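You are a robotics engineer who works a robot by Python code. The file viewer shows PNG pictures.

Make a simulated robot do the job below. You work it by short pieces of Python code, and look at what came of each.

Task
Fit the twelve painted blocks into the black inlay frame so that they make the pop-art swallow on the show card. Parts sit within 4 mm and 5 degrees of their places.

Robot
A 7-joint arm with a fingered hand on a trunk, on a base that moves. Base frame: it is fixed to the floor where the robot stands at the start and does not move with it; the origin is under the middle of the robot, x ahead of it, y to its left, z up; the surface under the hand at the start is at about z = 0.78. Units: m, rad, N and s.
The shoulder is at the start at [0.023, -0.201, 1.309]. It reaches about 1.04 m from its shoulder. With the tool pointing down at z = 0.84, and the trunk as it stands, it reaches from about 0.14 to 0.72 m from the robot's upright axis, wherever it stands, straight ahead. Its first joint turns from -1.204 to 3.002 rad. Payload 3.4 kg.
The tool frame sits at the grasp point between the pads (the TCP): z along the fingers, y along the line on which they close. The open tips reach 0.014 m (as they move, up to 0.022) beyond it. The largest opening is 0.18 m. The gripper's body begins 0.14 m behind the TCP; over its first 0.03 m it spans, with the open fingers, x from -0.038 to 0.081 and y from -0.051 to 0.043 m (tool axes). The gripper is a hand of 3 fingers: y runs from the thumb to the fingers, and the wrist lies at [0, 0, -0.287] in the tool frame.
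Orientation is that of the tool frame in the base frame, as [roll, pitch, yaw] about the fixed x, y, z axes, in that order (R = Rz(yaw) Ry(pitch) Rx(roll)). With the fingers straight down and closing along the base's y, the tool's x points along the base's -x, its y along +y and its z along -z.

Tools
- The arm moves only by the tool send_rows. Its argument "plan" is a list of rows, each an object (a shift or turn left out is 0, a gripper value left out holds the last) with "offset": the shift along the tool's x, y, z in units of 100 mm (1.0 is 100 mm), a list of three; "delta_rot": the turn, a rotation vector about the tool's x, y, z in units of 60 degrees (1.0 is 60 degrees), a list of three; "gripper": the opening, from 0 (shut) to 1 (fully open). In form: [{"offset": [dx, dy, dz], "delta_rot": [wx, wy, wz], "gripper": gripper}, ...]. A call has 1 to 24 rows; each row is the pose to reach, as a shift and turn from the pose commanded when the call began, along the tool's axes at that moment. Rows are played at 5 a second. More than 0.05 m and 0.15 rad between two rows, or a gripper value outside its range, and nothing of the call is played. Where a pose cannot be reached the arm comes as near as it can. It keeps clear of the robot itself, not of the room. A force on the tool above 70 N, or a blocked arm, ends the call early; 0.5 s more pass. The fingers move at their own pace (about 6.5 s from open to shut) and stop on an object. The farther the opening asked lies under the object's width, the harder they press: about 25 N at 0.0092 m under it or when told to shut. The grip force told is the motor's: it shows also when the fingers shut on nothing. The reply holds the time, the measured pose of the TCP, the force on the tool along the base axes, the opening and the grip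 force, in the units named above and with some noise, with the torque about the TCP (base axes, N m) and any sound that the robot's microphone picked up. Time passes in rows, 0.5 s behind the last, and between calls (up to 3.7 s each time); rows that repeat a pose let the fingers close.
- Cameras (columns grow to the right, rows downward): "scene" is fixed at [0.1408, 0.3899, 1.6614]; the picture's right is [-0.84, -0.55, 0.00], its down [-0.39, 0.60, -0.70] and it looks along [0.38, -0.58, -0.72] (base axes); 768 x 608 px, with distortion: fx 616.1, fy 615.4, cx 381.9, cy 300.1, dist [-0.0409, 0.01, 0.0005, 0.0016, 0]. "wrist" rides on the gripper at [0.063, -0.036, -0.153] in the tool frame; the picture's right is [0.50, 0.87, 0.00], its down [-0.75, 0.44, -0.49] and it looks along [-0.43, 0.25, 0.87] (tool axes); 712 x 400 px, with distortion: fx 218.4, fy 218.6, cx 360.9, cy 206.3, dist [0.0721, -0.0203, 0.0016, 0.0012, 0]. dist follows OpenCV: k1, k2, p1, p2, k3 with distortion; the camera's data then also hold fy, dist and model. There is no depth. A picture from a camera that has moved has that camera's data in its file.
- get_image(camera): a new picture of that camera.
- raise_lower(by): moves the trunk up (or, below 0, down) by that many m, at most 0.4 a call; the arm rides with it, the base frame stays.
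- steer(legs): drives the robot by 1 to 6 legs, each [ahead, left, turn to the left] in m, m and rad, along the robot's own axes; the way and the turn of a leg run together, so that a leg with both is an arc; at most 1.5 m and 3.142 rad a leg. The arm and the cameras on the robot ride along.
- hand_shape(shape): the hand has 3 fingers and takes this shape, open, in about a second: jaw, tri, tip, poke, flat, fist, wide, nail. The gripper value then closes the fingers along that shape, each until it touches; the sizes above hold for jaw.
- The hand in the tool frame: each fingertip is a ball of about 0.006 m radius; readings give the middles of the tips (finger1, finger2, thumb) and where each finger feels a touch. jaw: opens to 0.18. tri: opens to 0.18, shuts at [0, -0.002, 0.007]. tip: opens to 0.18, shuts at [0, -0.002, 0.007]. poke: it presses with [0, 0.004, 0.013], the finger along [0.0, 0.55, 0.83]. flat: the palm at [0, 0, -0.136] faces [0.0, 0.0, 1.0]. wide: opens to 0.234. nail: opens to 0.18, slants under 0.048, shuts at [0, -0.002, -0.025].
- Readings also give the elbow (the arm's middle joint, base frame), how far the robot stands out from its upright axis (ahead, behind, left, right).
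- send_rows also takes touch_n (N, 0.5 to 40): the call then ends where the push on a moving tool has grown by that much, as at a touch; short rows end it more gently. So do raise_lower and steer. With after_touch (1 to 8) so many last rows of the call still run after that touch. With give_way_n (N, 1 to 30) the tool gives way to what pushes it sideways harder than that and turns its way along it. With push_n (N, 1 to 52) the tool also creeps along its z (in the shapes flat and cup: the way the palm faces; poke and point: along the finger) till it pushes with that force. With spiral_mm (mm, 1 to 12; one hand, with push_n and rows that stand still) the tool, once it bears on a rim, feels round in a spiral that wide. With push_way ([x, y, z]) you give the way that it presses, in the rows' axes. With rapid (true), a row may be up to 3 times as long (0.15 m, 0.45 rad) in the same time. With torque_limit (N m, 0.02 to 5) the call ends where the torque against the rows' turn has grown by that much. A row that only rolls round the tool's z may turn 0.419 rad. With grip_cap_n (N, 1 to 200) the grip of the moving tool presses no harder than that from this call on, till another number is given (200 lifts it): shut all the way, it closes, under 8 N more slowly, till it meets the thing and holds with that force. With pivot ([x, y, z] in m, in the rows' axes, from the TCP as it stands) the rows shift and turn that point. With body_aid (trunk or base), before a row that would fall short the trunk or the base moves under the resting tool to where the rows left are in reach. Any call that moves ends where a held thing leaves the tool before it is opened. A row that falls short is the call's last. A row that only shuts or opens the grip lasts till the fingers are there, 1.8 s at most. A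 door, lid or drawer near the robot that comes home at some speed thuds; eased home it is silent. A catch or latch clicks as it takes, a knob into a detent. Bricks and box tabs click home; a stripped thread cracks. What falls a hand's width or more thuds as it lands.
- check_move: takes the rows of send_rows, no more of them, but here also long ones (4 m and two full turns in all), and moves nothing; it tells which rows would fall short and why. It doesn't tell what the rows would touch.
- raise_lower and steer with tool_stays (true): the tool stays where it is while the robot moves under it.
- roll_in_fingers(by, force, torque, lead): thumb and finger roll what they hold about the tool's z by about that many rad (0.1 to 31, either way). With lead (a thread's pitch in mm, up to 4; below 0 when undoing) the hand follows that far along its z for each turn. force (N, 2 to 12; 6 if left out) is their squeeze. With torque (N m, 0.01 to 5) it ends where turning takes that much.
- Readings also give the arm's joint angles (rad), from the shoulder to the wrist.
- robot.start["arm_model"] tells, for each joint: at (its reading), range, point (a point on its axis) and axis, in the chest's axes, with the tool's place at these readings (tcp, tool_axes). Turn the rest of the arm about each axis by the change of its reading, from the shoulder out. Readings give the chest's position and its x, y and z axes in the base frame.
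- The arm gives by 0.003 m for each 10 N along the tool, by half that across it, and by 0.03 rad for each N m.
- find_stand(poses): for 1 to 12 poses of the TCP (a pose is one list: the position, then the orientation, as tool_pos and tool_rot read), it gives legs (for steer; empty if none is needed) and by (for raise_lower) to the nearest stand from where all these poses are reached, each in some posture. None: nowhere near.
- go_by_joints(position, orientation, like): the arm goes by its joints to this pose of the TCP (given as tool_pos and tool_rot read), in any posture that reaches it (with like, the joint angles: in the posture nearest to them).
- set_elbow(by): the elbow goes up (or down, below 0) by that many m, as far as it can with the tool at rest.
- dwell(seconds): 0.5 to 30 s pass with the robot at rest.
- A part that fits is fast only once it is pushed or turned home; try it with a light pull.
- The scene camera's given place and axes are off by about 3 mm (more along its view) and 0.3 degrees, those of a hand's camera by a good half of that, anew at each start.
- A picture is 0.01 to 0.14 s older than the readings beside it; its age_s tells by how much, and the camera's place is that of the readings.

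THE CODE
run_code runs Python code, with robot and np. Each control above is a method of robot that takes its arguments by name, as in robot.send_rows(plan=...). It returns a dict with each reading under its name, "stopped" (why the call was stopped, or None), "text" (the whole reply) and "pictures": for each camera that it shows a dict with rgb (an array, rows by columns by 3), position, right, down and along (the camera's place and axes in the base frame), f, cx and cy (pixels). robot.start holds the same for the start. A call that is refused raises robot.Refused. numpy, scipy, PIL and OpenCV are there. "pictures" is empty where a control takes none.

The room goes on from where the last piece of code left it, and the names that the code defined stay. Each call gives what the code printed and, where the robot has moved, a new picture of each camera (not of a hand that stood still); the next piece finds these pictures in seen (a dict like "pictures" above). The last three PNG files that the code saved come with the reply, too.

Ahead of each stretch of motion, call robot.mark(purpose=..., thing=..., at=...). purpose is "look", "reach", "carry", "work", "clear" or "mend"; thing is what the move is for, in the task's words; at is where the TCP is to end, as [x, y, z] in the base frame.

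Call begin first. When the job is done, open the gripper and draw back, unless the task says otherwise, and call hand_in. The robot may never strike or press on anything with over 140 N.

Request:
begin()

```text
The code runs in /workdir/runs/start0.
t: 0.0
tool_pos: [0.3831, -0.5691, 1.1027]
tool_rot: [-3.141, -0.001, -3.142]
wrist_force: [-0.4, -0.1, -0.2]
torque: [0.02, 0.0, 0.01]
opening: 0.1798
grasp_force: 0.1
shape: jaw
fingertips: [[0.0833, 0.0481, 0.007], [-0.0828, 0.047, 0.0064], [0.0002, -0.097, 0.0068]]
joint angles: [0.965, 1.689, -0.775, 1.995, 1.703, -1.71, -1.229]
elbow: [0.0167, -0.5853, 1.3422]
trunk travel left (down, up): [-0.415, 0.128]
robot x, y, heading: [-0.0008, -0.0005, 0.003]
stands out: [0.475, 0.257, 0.239, 0.673]
chest position: [0.0042, -0.0088, 1.3071]
chest axes: [[0.9999, 0.0001, -0.0122], [0.0, 1.0, 0.0064], [0.0122, -0.0064, 0.9999]]
at 0 s; pictures: scene, wrist
```

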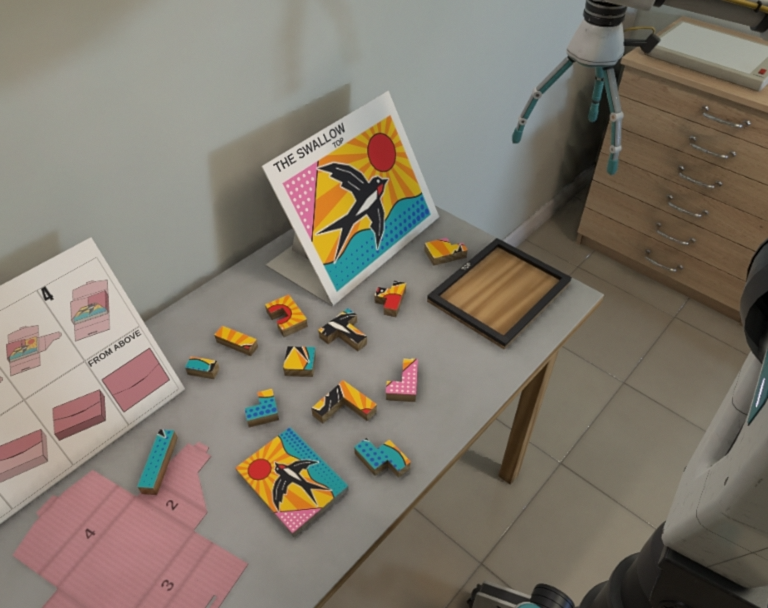

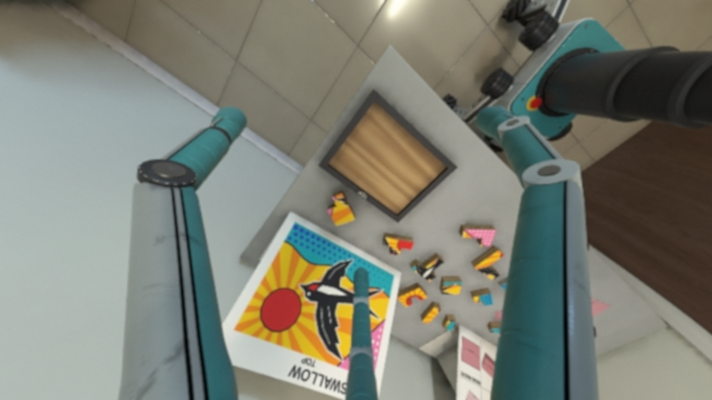

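```python
import cv2, json
from PIL import Image
s=robot.start
print(s.keys())
for k,v in s.items():
    if k not in('pictures',): print(k, v)
for c,p in s['pictures'].items():
    print(c,{k:(v if k!='rgb' else v.shape) for k,v in p.items()})
im=s['pictures']['scene']['rgb']
Image.fromarray(im).save('scene0.png')
Image.fromarray(im[220:540,120:600]).resize((1440,960),Image.LANCZOS).save('crop1.png')
Image.fromarray(im[80:320,250:460]).resize((1050,1200),Image.LANCZOS).save('crop2.png')
```

```text
dict_keys(['stopped', 'text', 't', 'tool_pos', 'tool_rot', 'wrist_force', 'torque', 'opening', 'grasp_force', 'shape', 'fingertips', 'joint angles', 'elbow', 'trunk travel left (down, up)', 'robot x, y, heading', 'stands out', 'chest position', 'chest axes', 'pictures', 'arm_model'])
stopped None
text t: 0.0
tool_pos: [0.3831, -0.5691, 1.1027]
tool_rot: [-3.141, -0.001, -3.142]
wrist_force: [-0.4, -0.1, -0.2]
torque: [0.02, 0.0, 0.01]
opening: 0.1798
grasp_force: 0.1
shape: jaw
fingertips: [[0.0833, 0.0481, 0.007], [-0.0828, 0.047, 0.0064], [0.0002, -0.097, 0.0068]]
joint angles: [0.965, 1.689, -0.775, 1.995, 1.703, -1.71, -1.229]
elbow: [0.0167, -0.5853, 1.3422]
trunk travel left (down, up): [-0.415, 0.128]
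robot x, y, heading: [-0.0008, -0.0005, 0.003]
stands out: [0.475, 0.257, 0.239, 0.673]
chest position: [0.0042, -0.0088, 1.3071]
chest axes: [[0.9999, 0.0001, -0.0122], [0.0, 1.0, 0.0064], [0.0122, -0.0064, 0.9999]]
t 0.0
tool_pos [0.3831, -0.5691, 1.1027]
tool_rot [-3.141, -0.001, -3.142]
wrist_force [-0.4, -0.1, -0.2]
torque [0.02, 0.0, 0.01]
opening 0.1798
grasp_force 0.1
shape jaw
fingertips [[0.0833, 0.0481, 0.007], [-0.0828, 0.047, 0.0064], [0.0002, -0.097, 0.0068]]
joint angles [0.965, 1.689, -0.775, 1.995, 1.703, -1.71, -1.229]
elbow [0.0167, -0.5853, 1.3422]
trunk travel left (down, up) [-0.415, 0.128]
robot x, y, heading [-0.0008, -0.0005, 0.003]
stands out [0.475, 0.257, 0.239, 0.673]
chest position [0.0042, -0.0088, 1.3071]
chest axes [[0.9999, 0.0001, -0.0122], [0.0, 1.0, 0.0064], [0.0122, -0.0064, 0.9999]]
arm_model {'at': [0.96499, 1.69, -0.77475, 1.99561, 1.70396, -1.7106, -1.22906], 'range': [[-1.15192, 2.96706], [-0.40143, 2.56563], [-2.56563, 2.56563], [0.03491, 2.51327], [-2.86234, 2.86234], [-2.00713, 2.00713], [-3.00197, 3.00197]], 'point': [[0.0183, -0.1176, 0.0013], [0.0183, -0.1926, 0.0018], [0.007, -0.3071, 0.0104], [0.012, -0.5771, 0.0365], [0.1279, -0.5692, 0.0578], [0.375, -0.551, 0.0942], [0.3757, -0.5517, 0.0392]], 'axis': [[-0.0001, -1.0, 0.0064], [-0.5683, -0.0052, -0.8228], [-0.0979, -0.9924, 0.0739], [-0.1863, 0.0913, 0.9782], [0.9311, 0.3343, 0.1461], [0.3356, -0.9418, 0.0161], [0.0119, -0.0128, -0.9998]], 'slides': [False, False, False, False, False, False, False], 'tcp': [0.3785, -0.5546, -0.193], 'tool_axes': [[-0.9999, -0.0007, -0.0119], [-0.0006, 0.9999, -0.0128], [0.0119, -0.0128, -0.9998]]}
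scene {'position': array([0.1408, 0.3899, 1.6614]), 'right': array([-0.8359, -0.5488,  0.    ]), 'down': array([-0.3942,  0.6004, -0.6958]), 'along': array([ 0.3819, -0.5817, -0.7182]), 'f': 616.1, 'cx': 381.9, 'cy': 300.1, 'fy': 615.4, 'dist': array([-0.0409,  0.01  ,  0.0005,  0.0016,  0.    ]), 'model': 'radial', 'age_s': 0.042, 'rgb': (608, 768, 3)}
wrist {'position': array([ 0.3195, -0.6057,  1.2551]), 'right': array([-0.5002,  0.8659,  0.0021]), 'down': array([0.7549, 0.4349, 0.491 ]), 'along': array([ 0.4243,  0.2473, -0.8711]), 'f': 218.4, 'cx': 360.9, 'cy': 206.3, 'fy': 218.6, 'dist': array([ 0.0721, -0.0203,  0.0016,  0.0012,  0.    ]), 'model': 'radial', 'age_s': 0.041, 'rgb': (400, 712, 3)}
at 0 s; pictures: scene0.png, crop1.png, crop2.png
```

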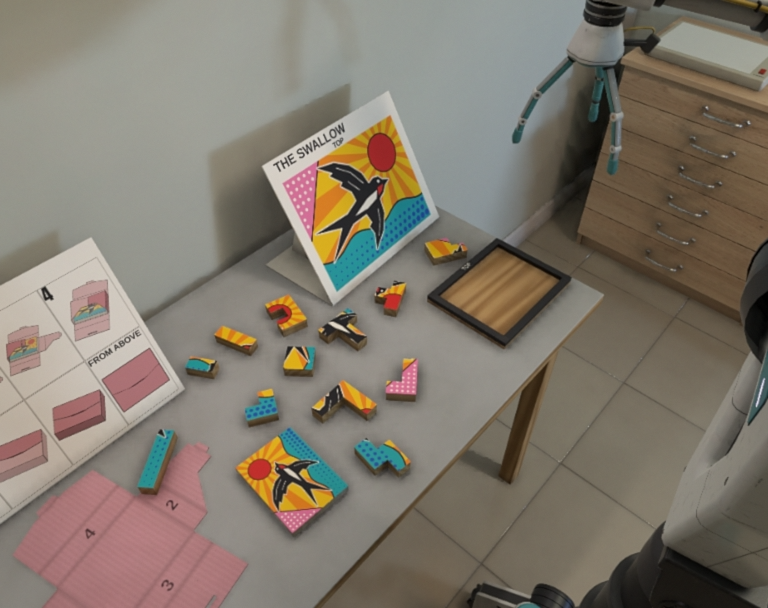

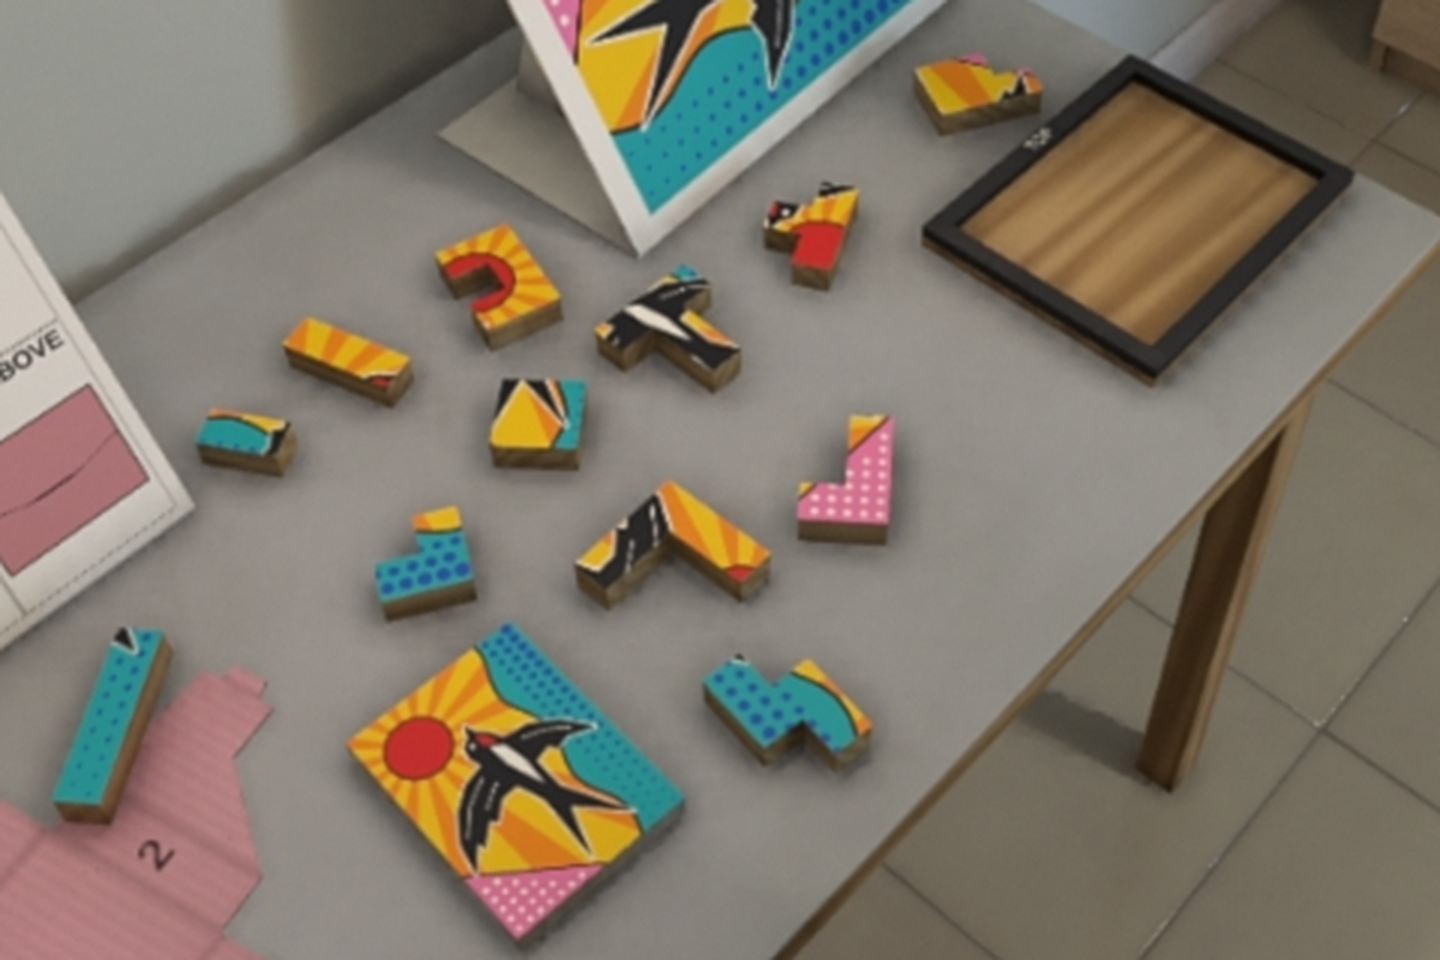

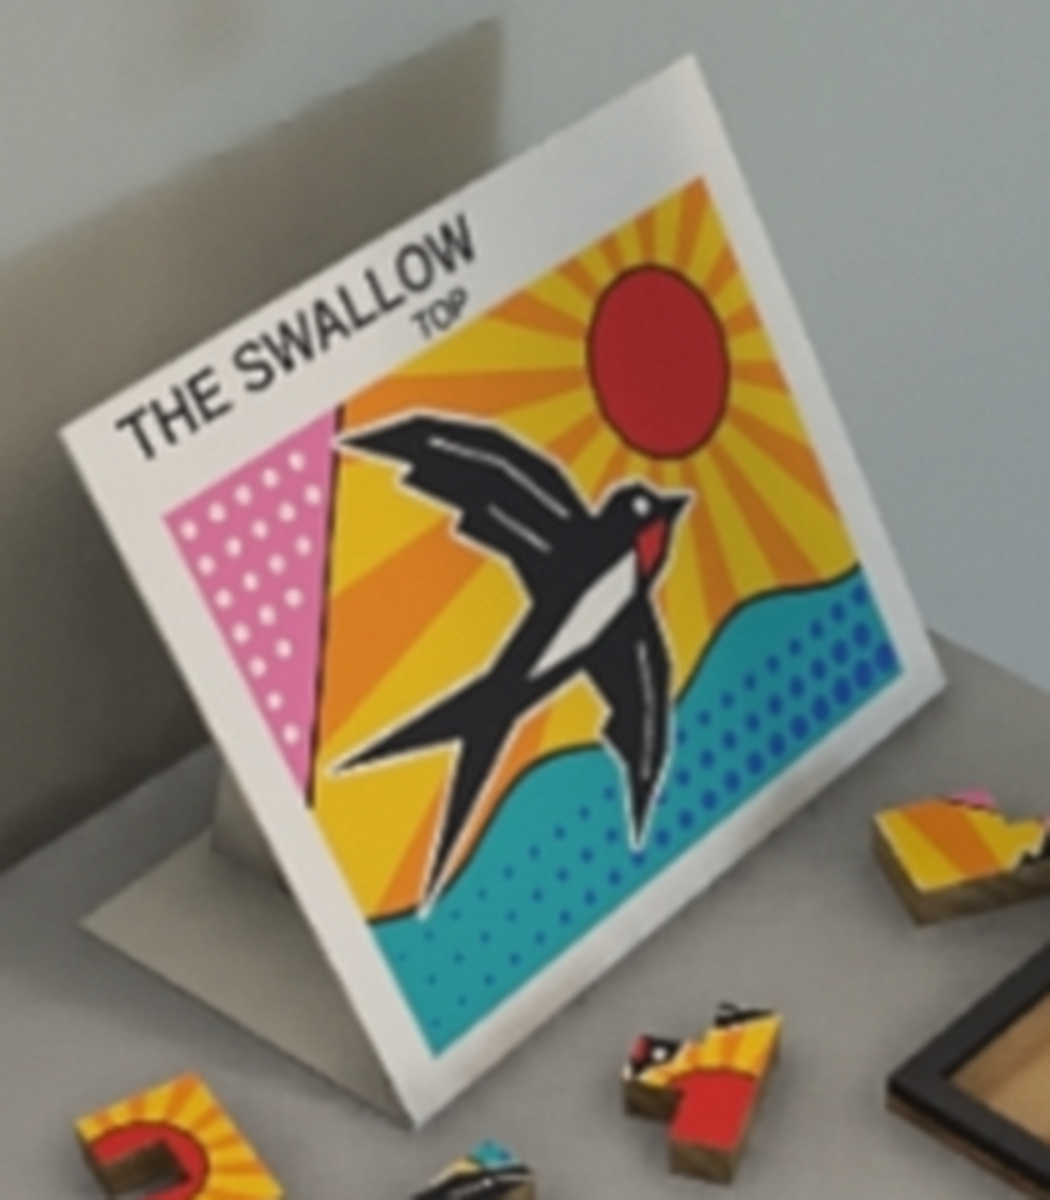

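```python
def avgimg(cam,n=12):
    ps=[robot.get_image(camera=cam)['pictures'][cam] for _ in range(n)]
    p=dict(ps[-1]); p['rgb']=np.mean([q['rgb'].astype(np.float32) for q in ps],0); 
    for k in('position','right','down','along'): p[k]=np.mean([q[k] for q in ps],0)
    return p
def camR(p):
    R=np.array([p['right'],p['down'],p['along']]); u,s_,vt=np.linalg.svd(R); return u@vt
def proj(p,P):
    P=np.asarray(P,float); sh=P.shape[:-1]
    Q=(P.reshape(-1,3)-p['position'])@camR(p).T
    x=Q[:,0]/Q[:,2]; y=Q[:,1]/Q[:,2]; k1,k2,p1,p2,k3=p['dist']; r2=x*x+y*y
    rad=1+k1*r2+k2*r2**2+k3*r2**3
    xd=x*rad+2*p1*x*y+p2*(r2+2*x*x); yd=y*rad+p1*(r2+2*y*y)+2*p2*x*y
    uv=np.stack([p['f']*xd+p['cx'],p['fy']*yd+p['cy']],-1)
    uv[(Q[:,2]<=0)|(r2>4.2)]=-1000
    return uv.reshape(sh+(2,))
def ray(p,uv):
    uv=np.asarray(uv,float).reshape(-1,1,2)
    K=np.array([[p['f'],0,p['cx']],[0,p['fy'],p['cy']],[0,0,1]])
    n=cv2.undistortPointsIter(uv,K,np.array(p['dist']),None,None,(3,100,1e-9)).reshape(-1,2)
    return np.c_[n,np.ones(len(n))]@camR(p)
def back(p,uv,z):
    d=ray(p,uv); t=(z-p['position'][2])/d[:,2]
    return p['position']+d*t[:,None]
def rect(p,x0,x1,y0,y1,z,res=0.0005):
    # rows: x from x1 (top) to x0; cols: y from y1 (left) to y0
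    xs=np.arange(x1,x0,-res); ys=np.arange(y1,y0,-res)
    X,Y=np.meshgrid(xs,ys,indexing='ij')
    uv=proj(p,np.stack([X,Y,np.full_like(X,z)],-1)).astype(np.float32)
    return cv2.remap(p['rgb'].astype(np.float32),uv[...,0],uv[...,1],cv2.INTER_CUBIC)
def save(im,name): Image.fromarray(np.clip(im,0,255).astype(np.uint8)).save(name)
S0=avgimg('scene',16); W0=avgimg('wrist',8)
r=robot.get_image(camera='scene'); print(r['text'])
save(rect(S0,0.2,0.85,-0.65,0.25,0.795,0.0006),'top.png')
save(rect(W0,0.2,0.85,-0.65,0.25,0.795,0.0006),'topw.png')
```

```text
taken
at 0 s; pictures: top.png, topw.png
```

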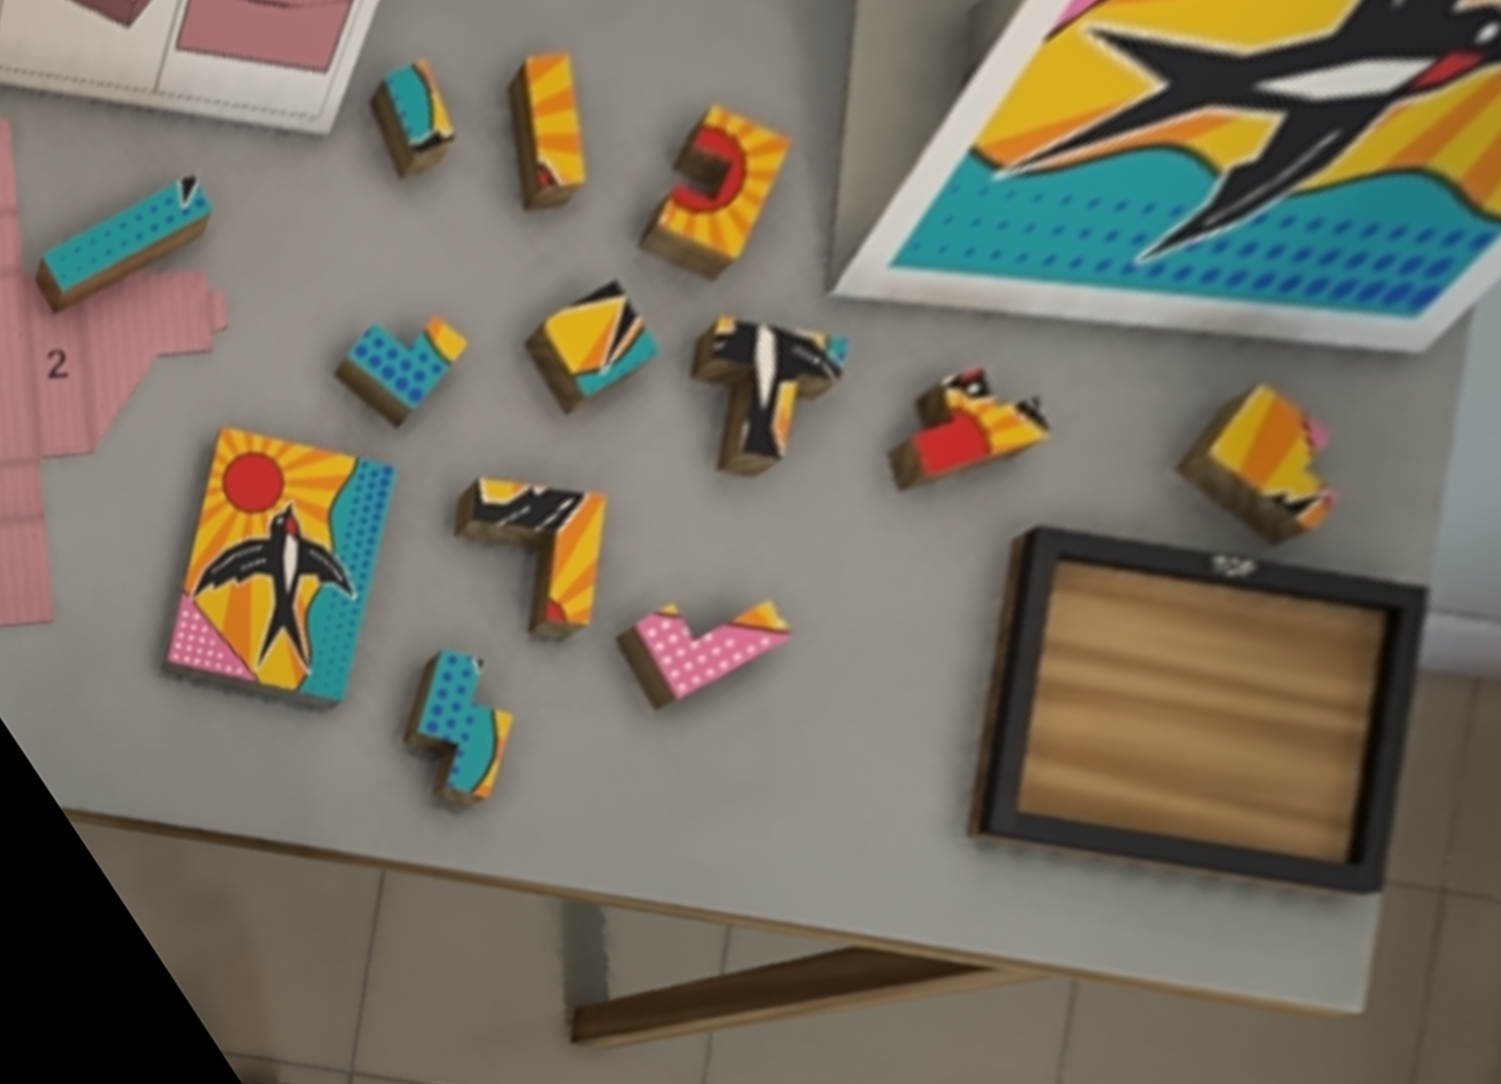

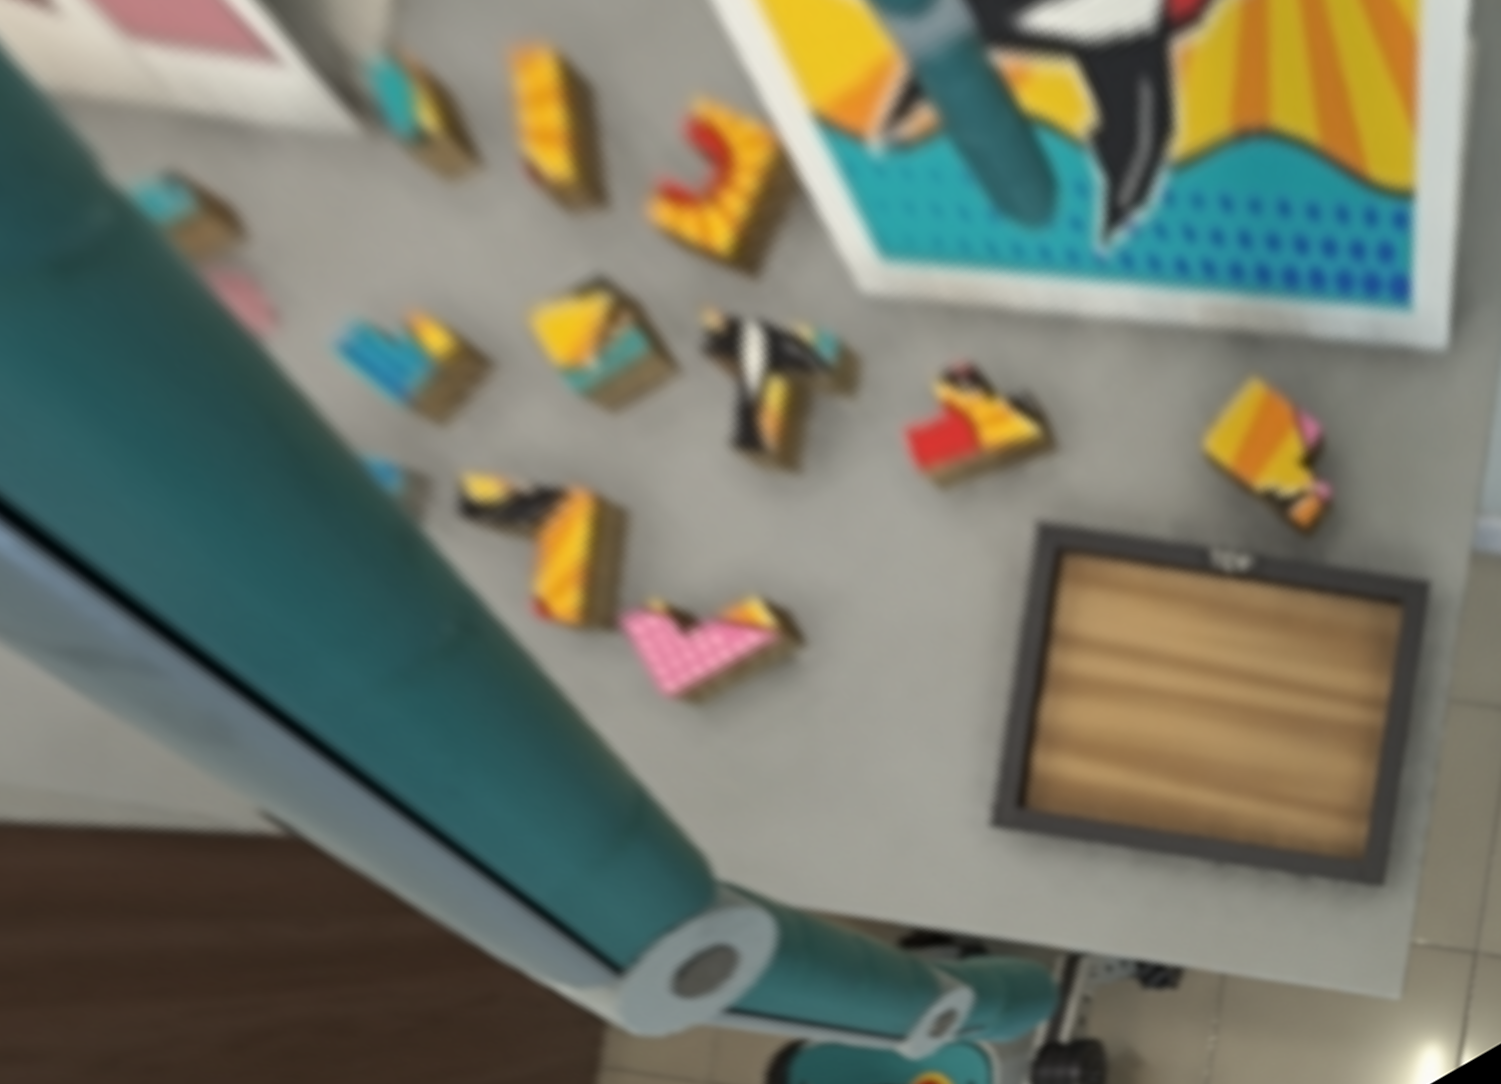

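```python
def zoom(p,u0,u1,v0,v1,k=10,pts=None,polys=None,gam=1.0):
    im=p['rgb'][v0:v1,u0:u1].astype(np.float32)
    im=cv2.resize(im,None,fx=k,fy=k,interpolation=cv2.INTER_CUBIC)
    im=np.ascontiguousarray((255*(np.clip(im,0,255)/255)**gam).astype(np.uint8))
    f=lambda q:((np.asarray(q)-[u0,v0]+0.5)*k-0.5)
    if pts is not None:
        for q in pts: cv2.circle(im,tuple(int(round(a)) for a in f(q)),3,(0,255,0),-1)
    if polys is not None:
        for q in polys: cv2.polylines(im,[np.round(f(q)*16).astype(np.int32)],True,(0,255,0),1,cv2.LINE_AA,4)
    return im
# card picture corners (from crop2, scale5, origin 250,80)
cc=np.array([[163,517],[703,175],[903,671],[437,1060]])/5+[250,80]-0.4
H=cv2.getPerspectiveTransform(np.float32([[0,0],[1000,0],[1000,750],[0,750]]),np.float32(cc))
card=cv2.warpPerspective(S0['rgb'],H,(1000,750),flags=cv2.INTER_CUBIC|cv2.WARP_INVERSE_MAP)
save(card,'card.png')
save(rect(S0,0.35,0.83,-0.27,0.25,0.80,0.00035),'a.png')
save(rect(S0,0.29,0.66,-0.63,-0.25,0.80,0.0003),'b.png')
```

```text
at 0 s; pictures: card.png, a.png, b.png
```

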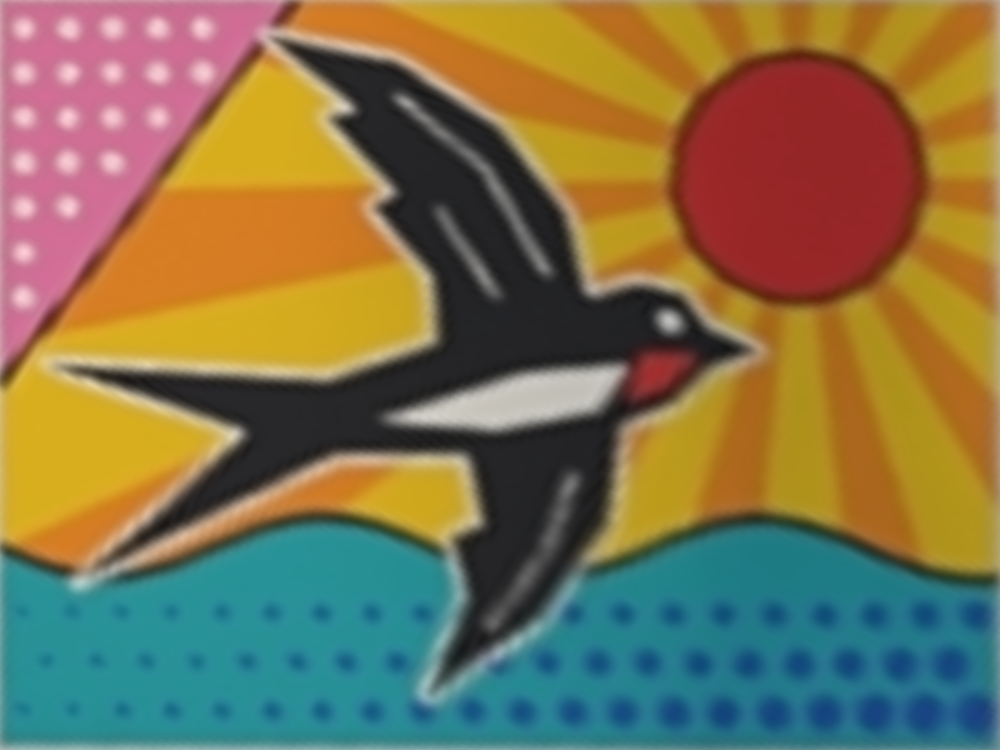

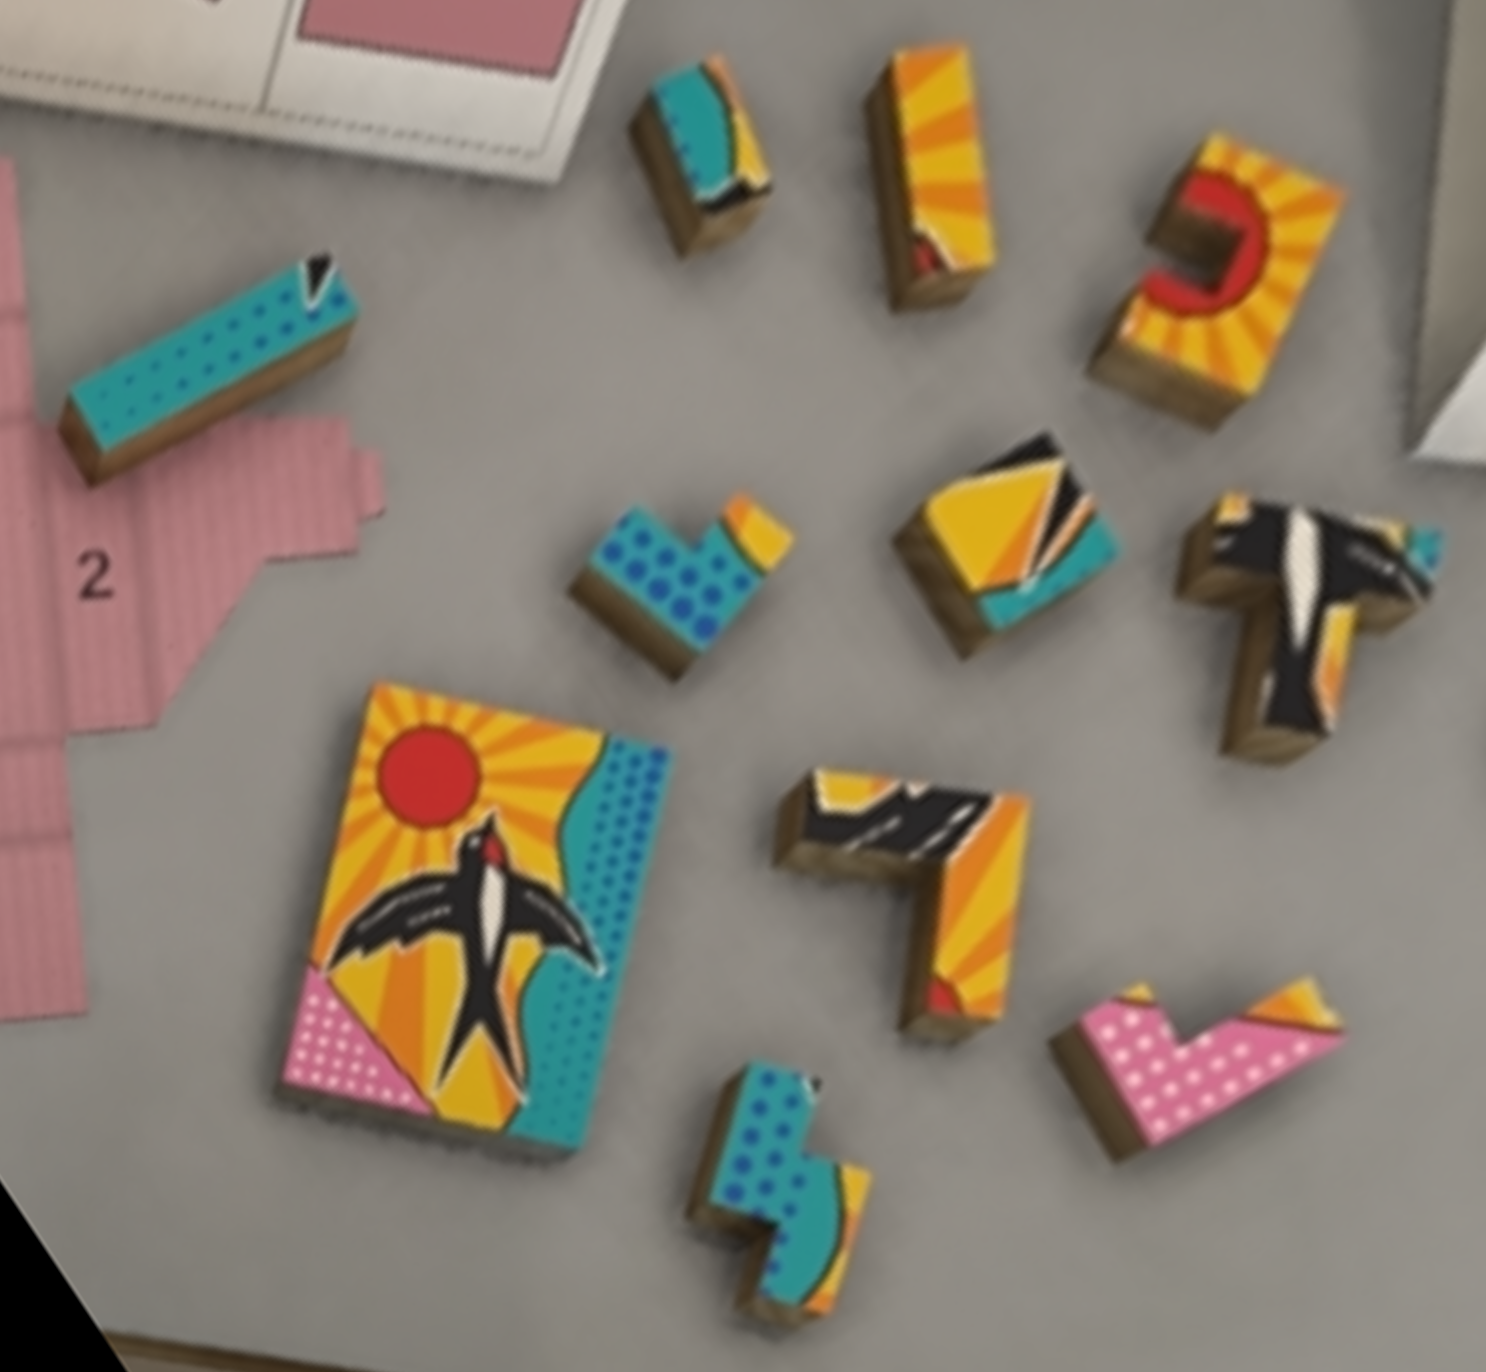

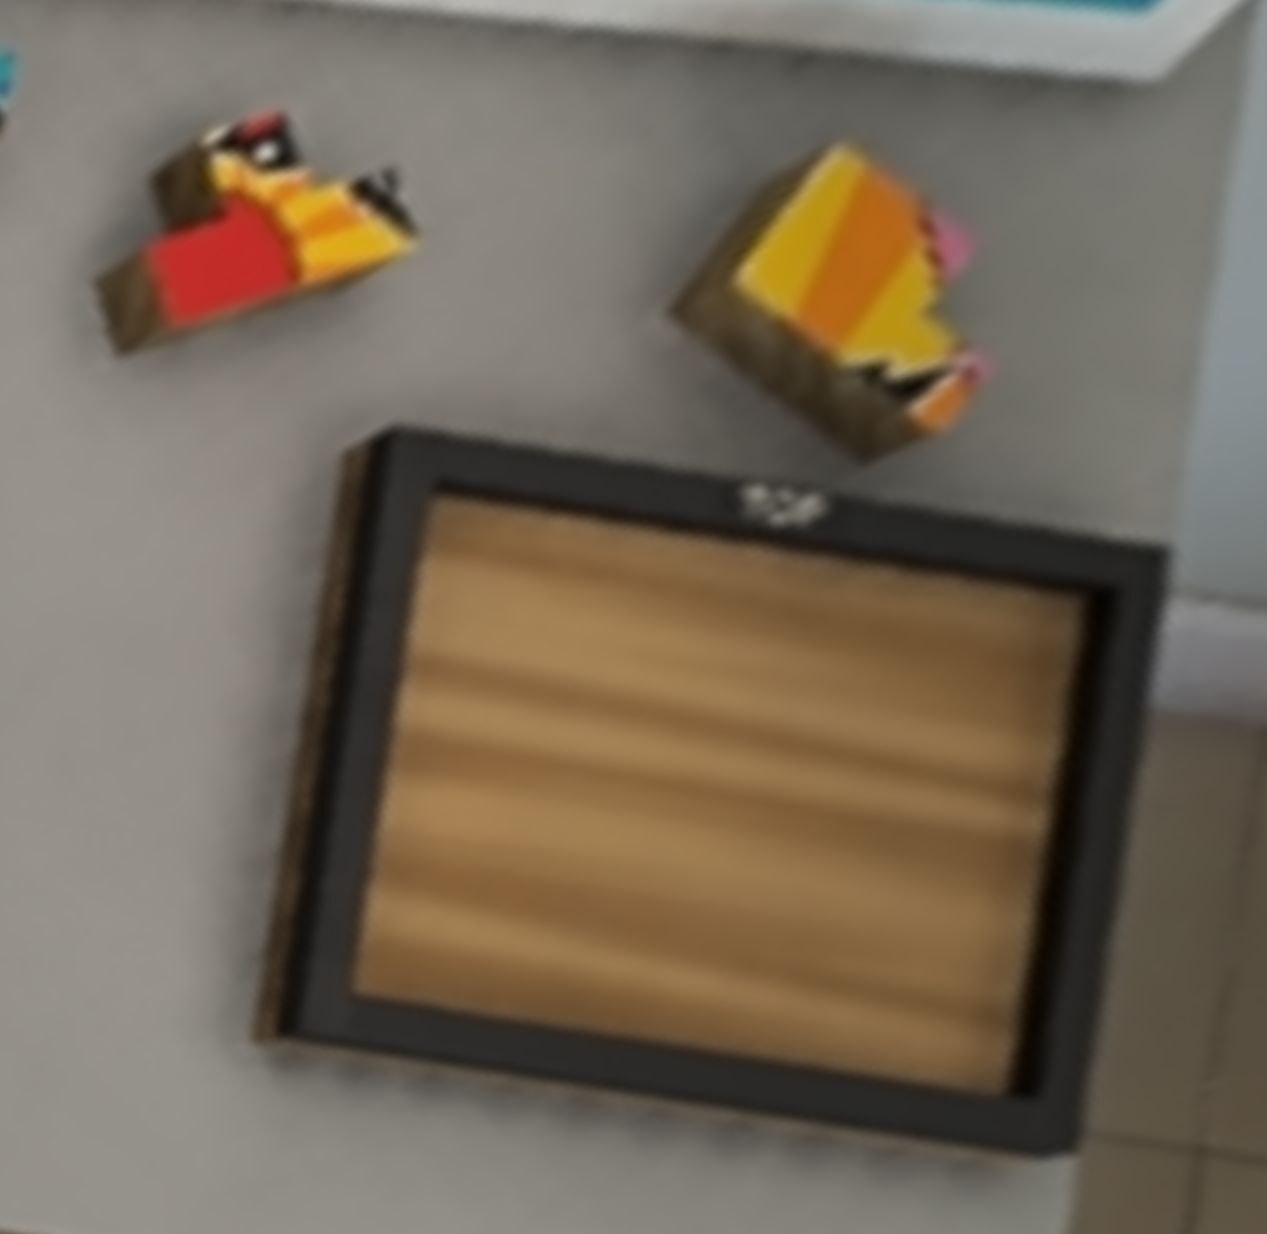

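```python
import time
from scipy.optimize import least_squares
from scipy.spatial.transform import Rotation as Rot
from scipy import ndimage as ndi
for i in range(3):
    r=robot.get_image(camera='wrist'); p=r['pictures']['wrist']; print(list(r.keys()),p['position'],p['along'])
CELLS=dict(L4=[(0,0),(1,0),(0,1),(0,2)],P5=[(2,0),(1,1),(2,1),(1,2),(2,2)],V5=[(3,0),(4,0),(5,0),(3,1),(3,2)],
T4=[(4,1),(5,1),(6,1),(5,2)],U5=[(6,0),(7,0),(7,1),(7,2),(6,2)],T5=[(4,2),(4,3),(4,4),(3,3),(2,3)],O4=[(0,3),(1,3),(0,4),(1,4)],
I3=[(5,3),(6,3),(7,3)],D2=[(2,4),(3,4)],I4=[(0,5),(1,5),(2,5),(3,5)],S4=[(4,5),(5,5),(5,4),(6,4)],L3=[(7,4),(7,5),(6,5)])
# picture frame: a = right (cols), b = up; origin at the middle; in cell units
def cen(n): c=np.array(CELLS[n],float)+0.5; return np.array([c[:,0].mean()-4,3-c[:,1].mean()])
def outline_cells(n):
    E={}
    S=set((c-4,2-r) for c,r in CELLS[n])
    for a,b in S:
        if (a,b-1) not in S: E[(a,b)]=(a+1,b)
        if (a+1,b) not in S: E[(a+1,b)]=(a+1,b+1)
        if (a,b+1) not in S: E[(a+1,b+1)]=(a,b+1)
        if (a-1,b) not in S: E[(a,b+1)]=(a,b)
    p0=min(E); P=[p0]
    while E[P[-1]]!=p0: P.append(E[P[-1]])
    P=np.array(P,float); d1=P-np.roll(P,1,0); d2=np.roll(P,-1,0)-P
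    k=np.abs(d1-d2).sum(1)>0
    nin=lambda d:np.c_[-d[:,1],d[:,0]]
    return P[k]-cen(n),(nin(d1)+nin(d2))[k]
OUT={n:outline_cells(n) for n in CELLS}
def outline(n,pitch,inset): return OUT[n][0]*pitch+OUT[n][1]*inset
def R2(t): return np.array([[np.cos(t),-np.sin(t)],[np.sin(t),np.cos(t)]])
def samp(im,uv):
    uv=np.asarray(uv); return np.stack([ndi.map_coordinates(im[...,c],[uv[...,1],uv[...,0]],order=1,mode='nearest') for c in range(3)],-1)
def inner_pts(n,m=0.08,k=12):
    P=[]
    for c,r in CELLS[n]:
        for i in range(k):
            for j in range(k): P.append((c+(i+.5)/k-4,3-r-(j+.5)/k))
    P=np.array(P)-cen(n); poly=np.float32(OUT[n][0])
    return np.array([q for q in P if cv2.pointPolygonTest(poly,(float(q[0]),float(q[1])),True)>m])
def reftex(n,P): Q=P+cen(n); return samp(card,np.c_[(Q[:,0]+4)*125,(3-Q[:,1])*125])
init=dict(D2=(417,103),I3=(555,122),U5=(730,185),I4=(125,235),L3=(405,362),O4=(600,338),T5=(775,370),T4=(980,425),P5=(1275,455),V5=(560,530),L4=(697,645),S4=(465,725))
B={}
for n,(u,v) in init.items():
    c0=np.array([0.85-v*0.0006,0.25-u*0.0006]); P=inner_pts(n); T=reftex(n,P)
    def res(x):
        W=(P*0.025)@R2(x[2]).T+x[:2]; I=samp(S0['rgb'],proj(S0,np.c_[W,np.full(len(W),0.799)]))
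        g=(I*T).sum()/(T*T).sum(); return (I-np.clip(g,.9,1.3)*T).ravel()
    best=min((least_squares(res,[*c0,t],x_scale=[.001,.001,.03],diff_step=None,max_nfev=25) for t in np.arange(-3.1,3.1,0.4)),key=lambda r:r.cost)
    B[n]=best.x; print(n,best.x.round(4),np.sqrt(2*best.cost/T.size).round(1))
def bpoly(n,x,z,pitch=0.025,inset=0.0005):
    W=outline(n,pitch,inset)@R2(x[2]).T+x[:2]; return np.c_[W,np.full(len(W),z)]
save(zoom(S0,125,485,225,505,4,polys=[proj(S0,bpoly(n,B[n],0.799)) for n in B]),'a.png')
save(zoom(S0,420,580,230,355,9,gam=0.6),'b.png')
save(zoom(W0,305,470,80,235,8,gam=0.7),'c.png')
```

```text
['stopped', 'text', 'taken', 'pictures'] [ 0.3195 -0.6057  1.2551] [ 0.4243  0.2473 -0.8711]
['stopped', 'text', 'taken', 'pictures'] [ 0.3195 -0.6057  1.2551] [ 0.4243  0.2473 -0.8711]
['stopped', 'text', 'taken', 'pictures'] [ 0.3195 -0.6057  1.2551] [ 0.4243  0.2473 -0.8711]
D2 [ 7.8140e-01  5.0000e-04 -2.7537e+00] 10.3
I3 [ 0.7755 -0.08    0.1354] 9.2
U5 [ 0.7365 -0.1846 -2.0062] 11.2
I4 [ 0.7086  0.1733 -1.0816] 6.2
L3 [ 0.6324  0.0066 -2.2523] 10.1
O4 [ 0.6455 -0.1096 -1.0164] 13.2
T5 [ 0.6238 -0.2127 -0.1745] 16.7
T4 [ 0.5941 -0.3333  1.8786] 16.5
P5 [ 0.5741 -0.5113  2.5013] 14.7
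V5 [ 0.5261 -0.0775  3.003 ] 15.3
L4 [ 0.4625 -0.1728  0.5132] 13.6
S4 [ 0.4148 -0.027   2.872 ] 9.7
at 0 s; pictures: a.png, b.png, c.png
```

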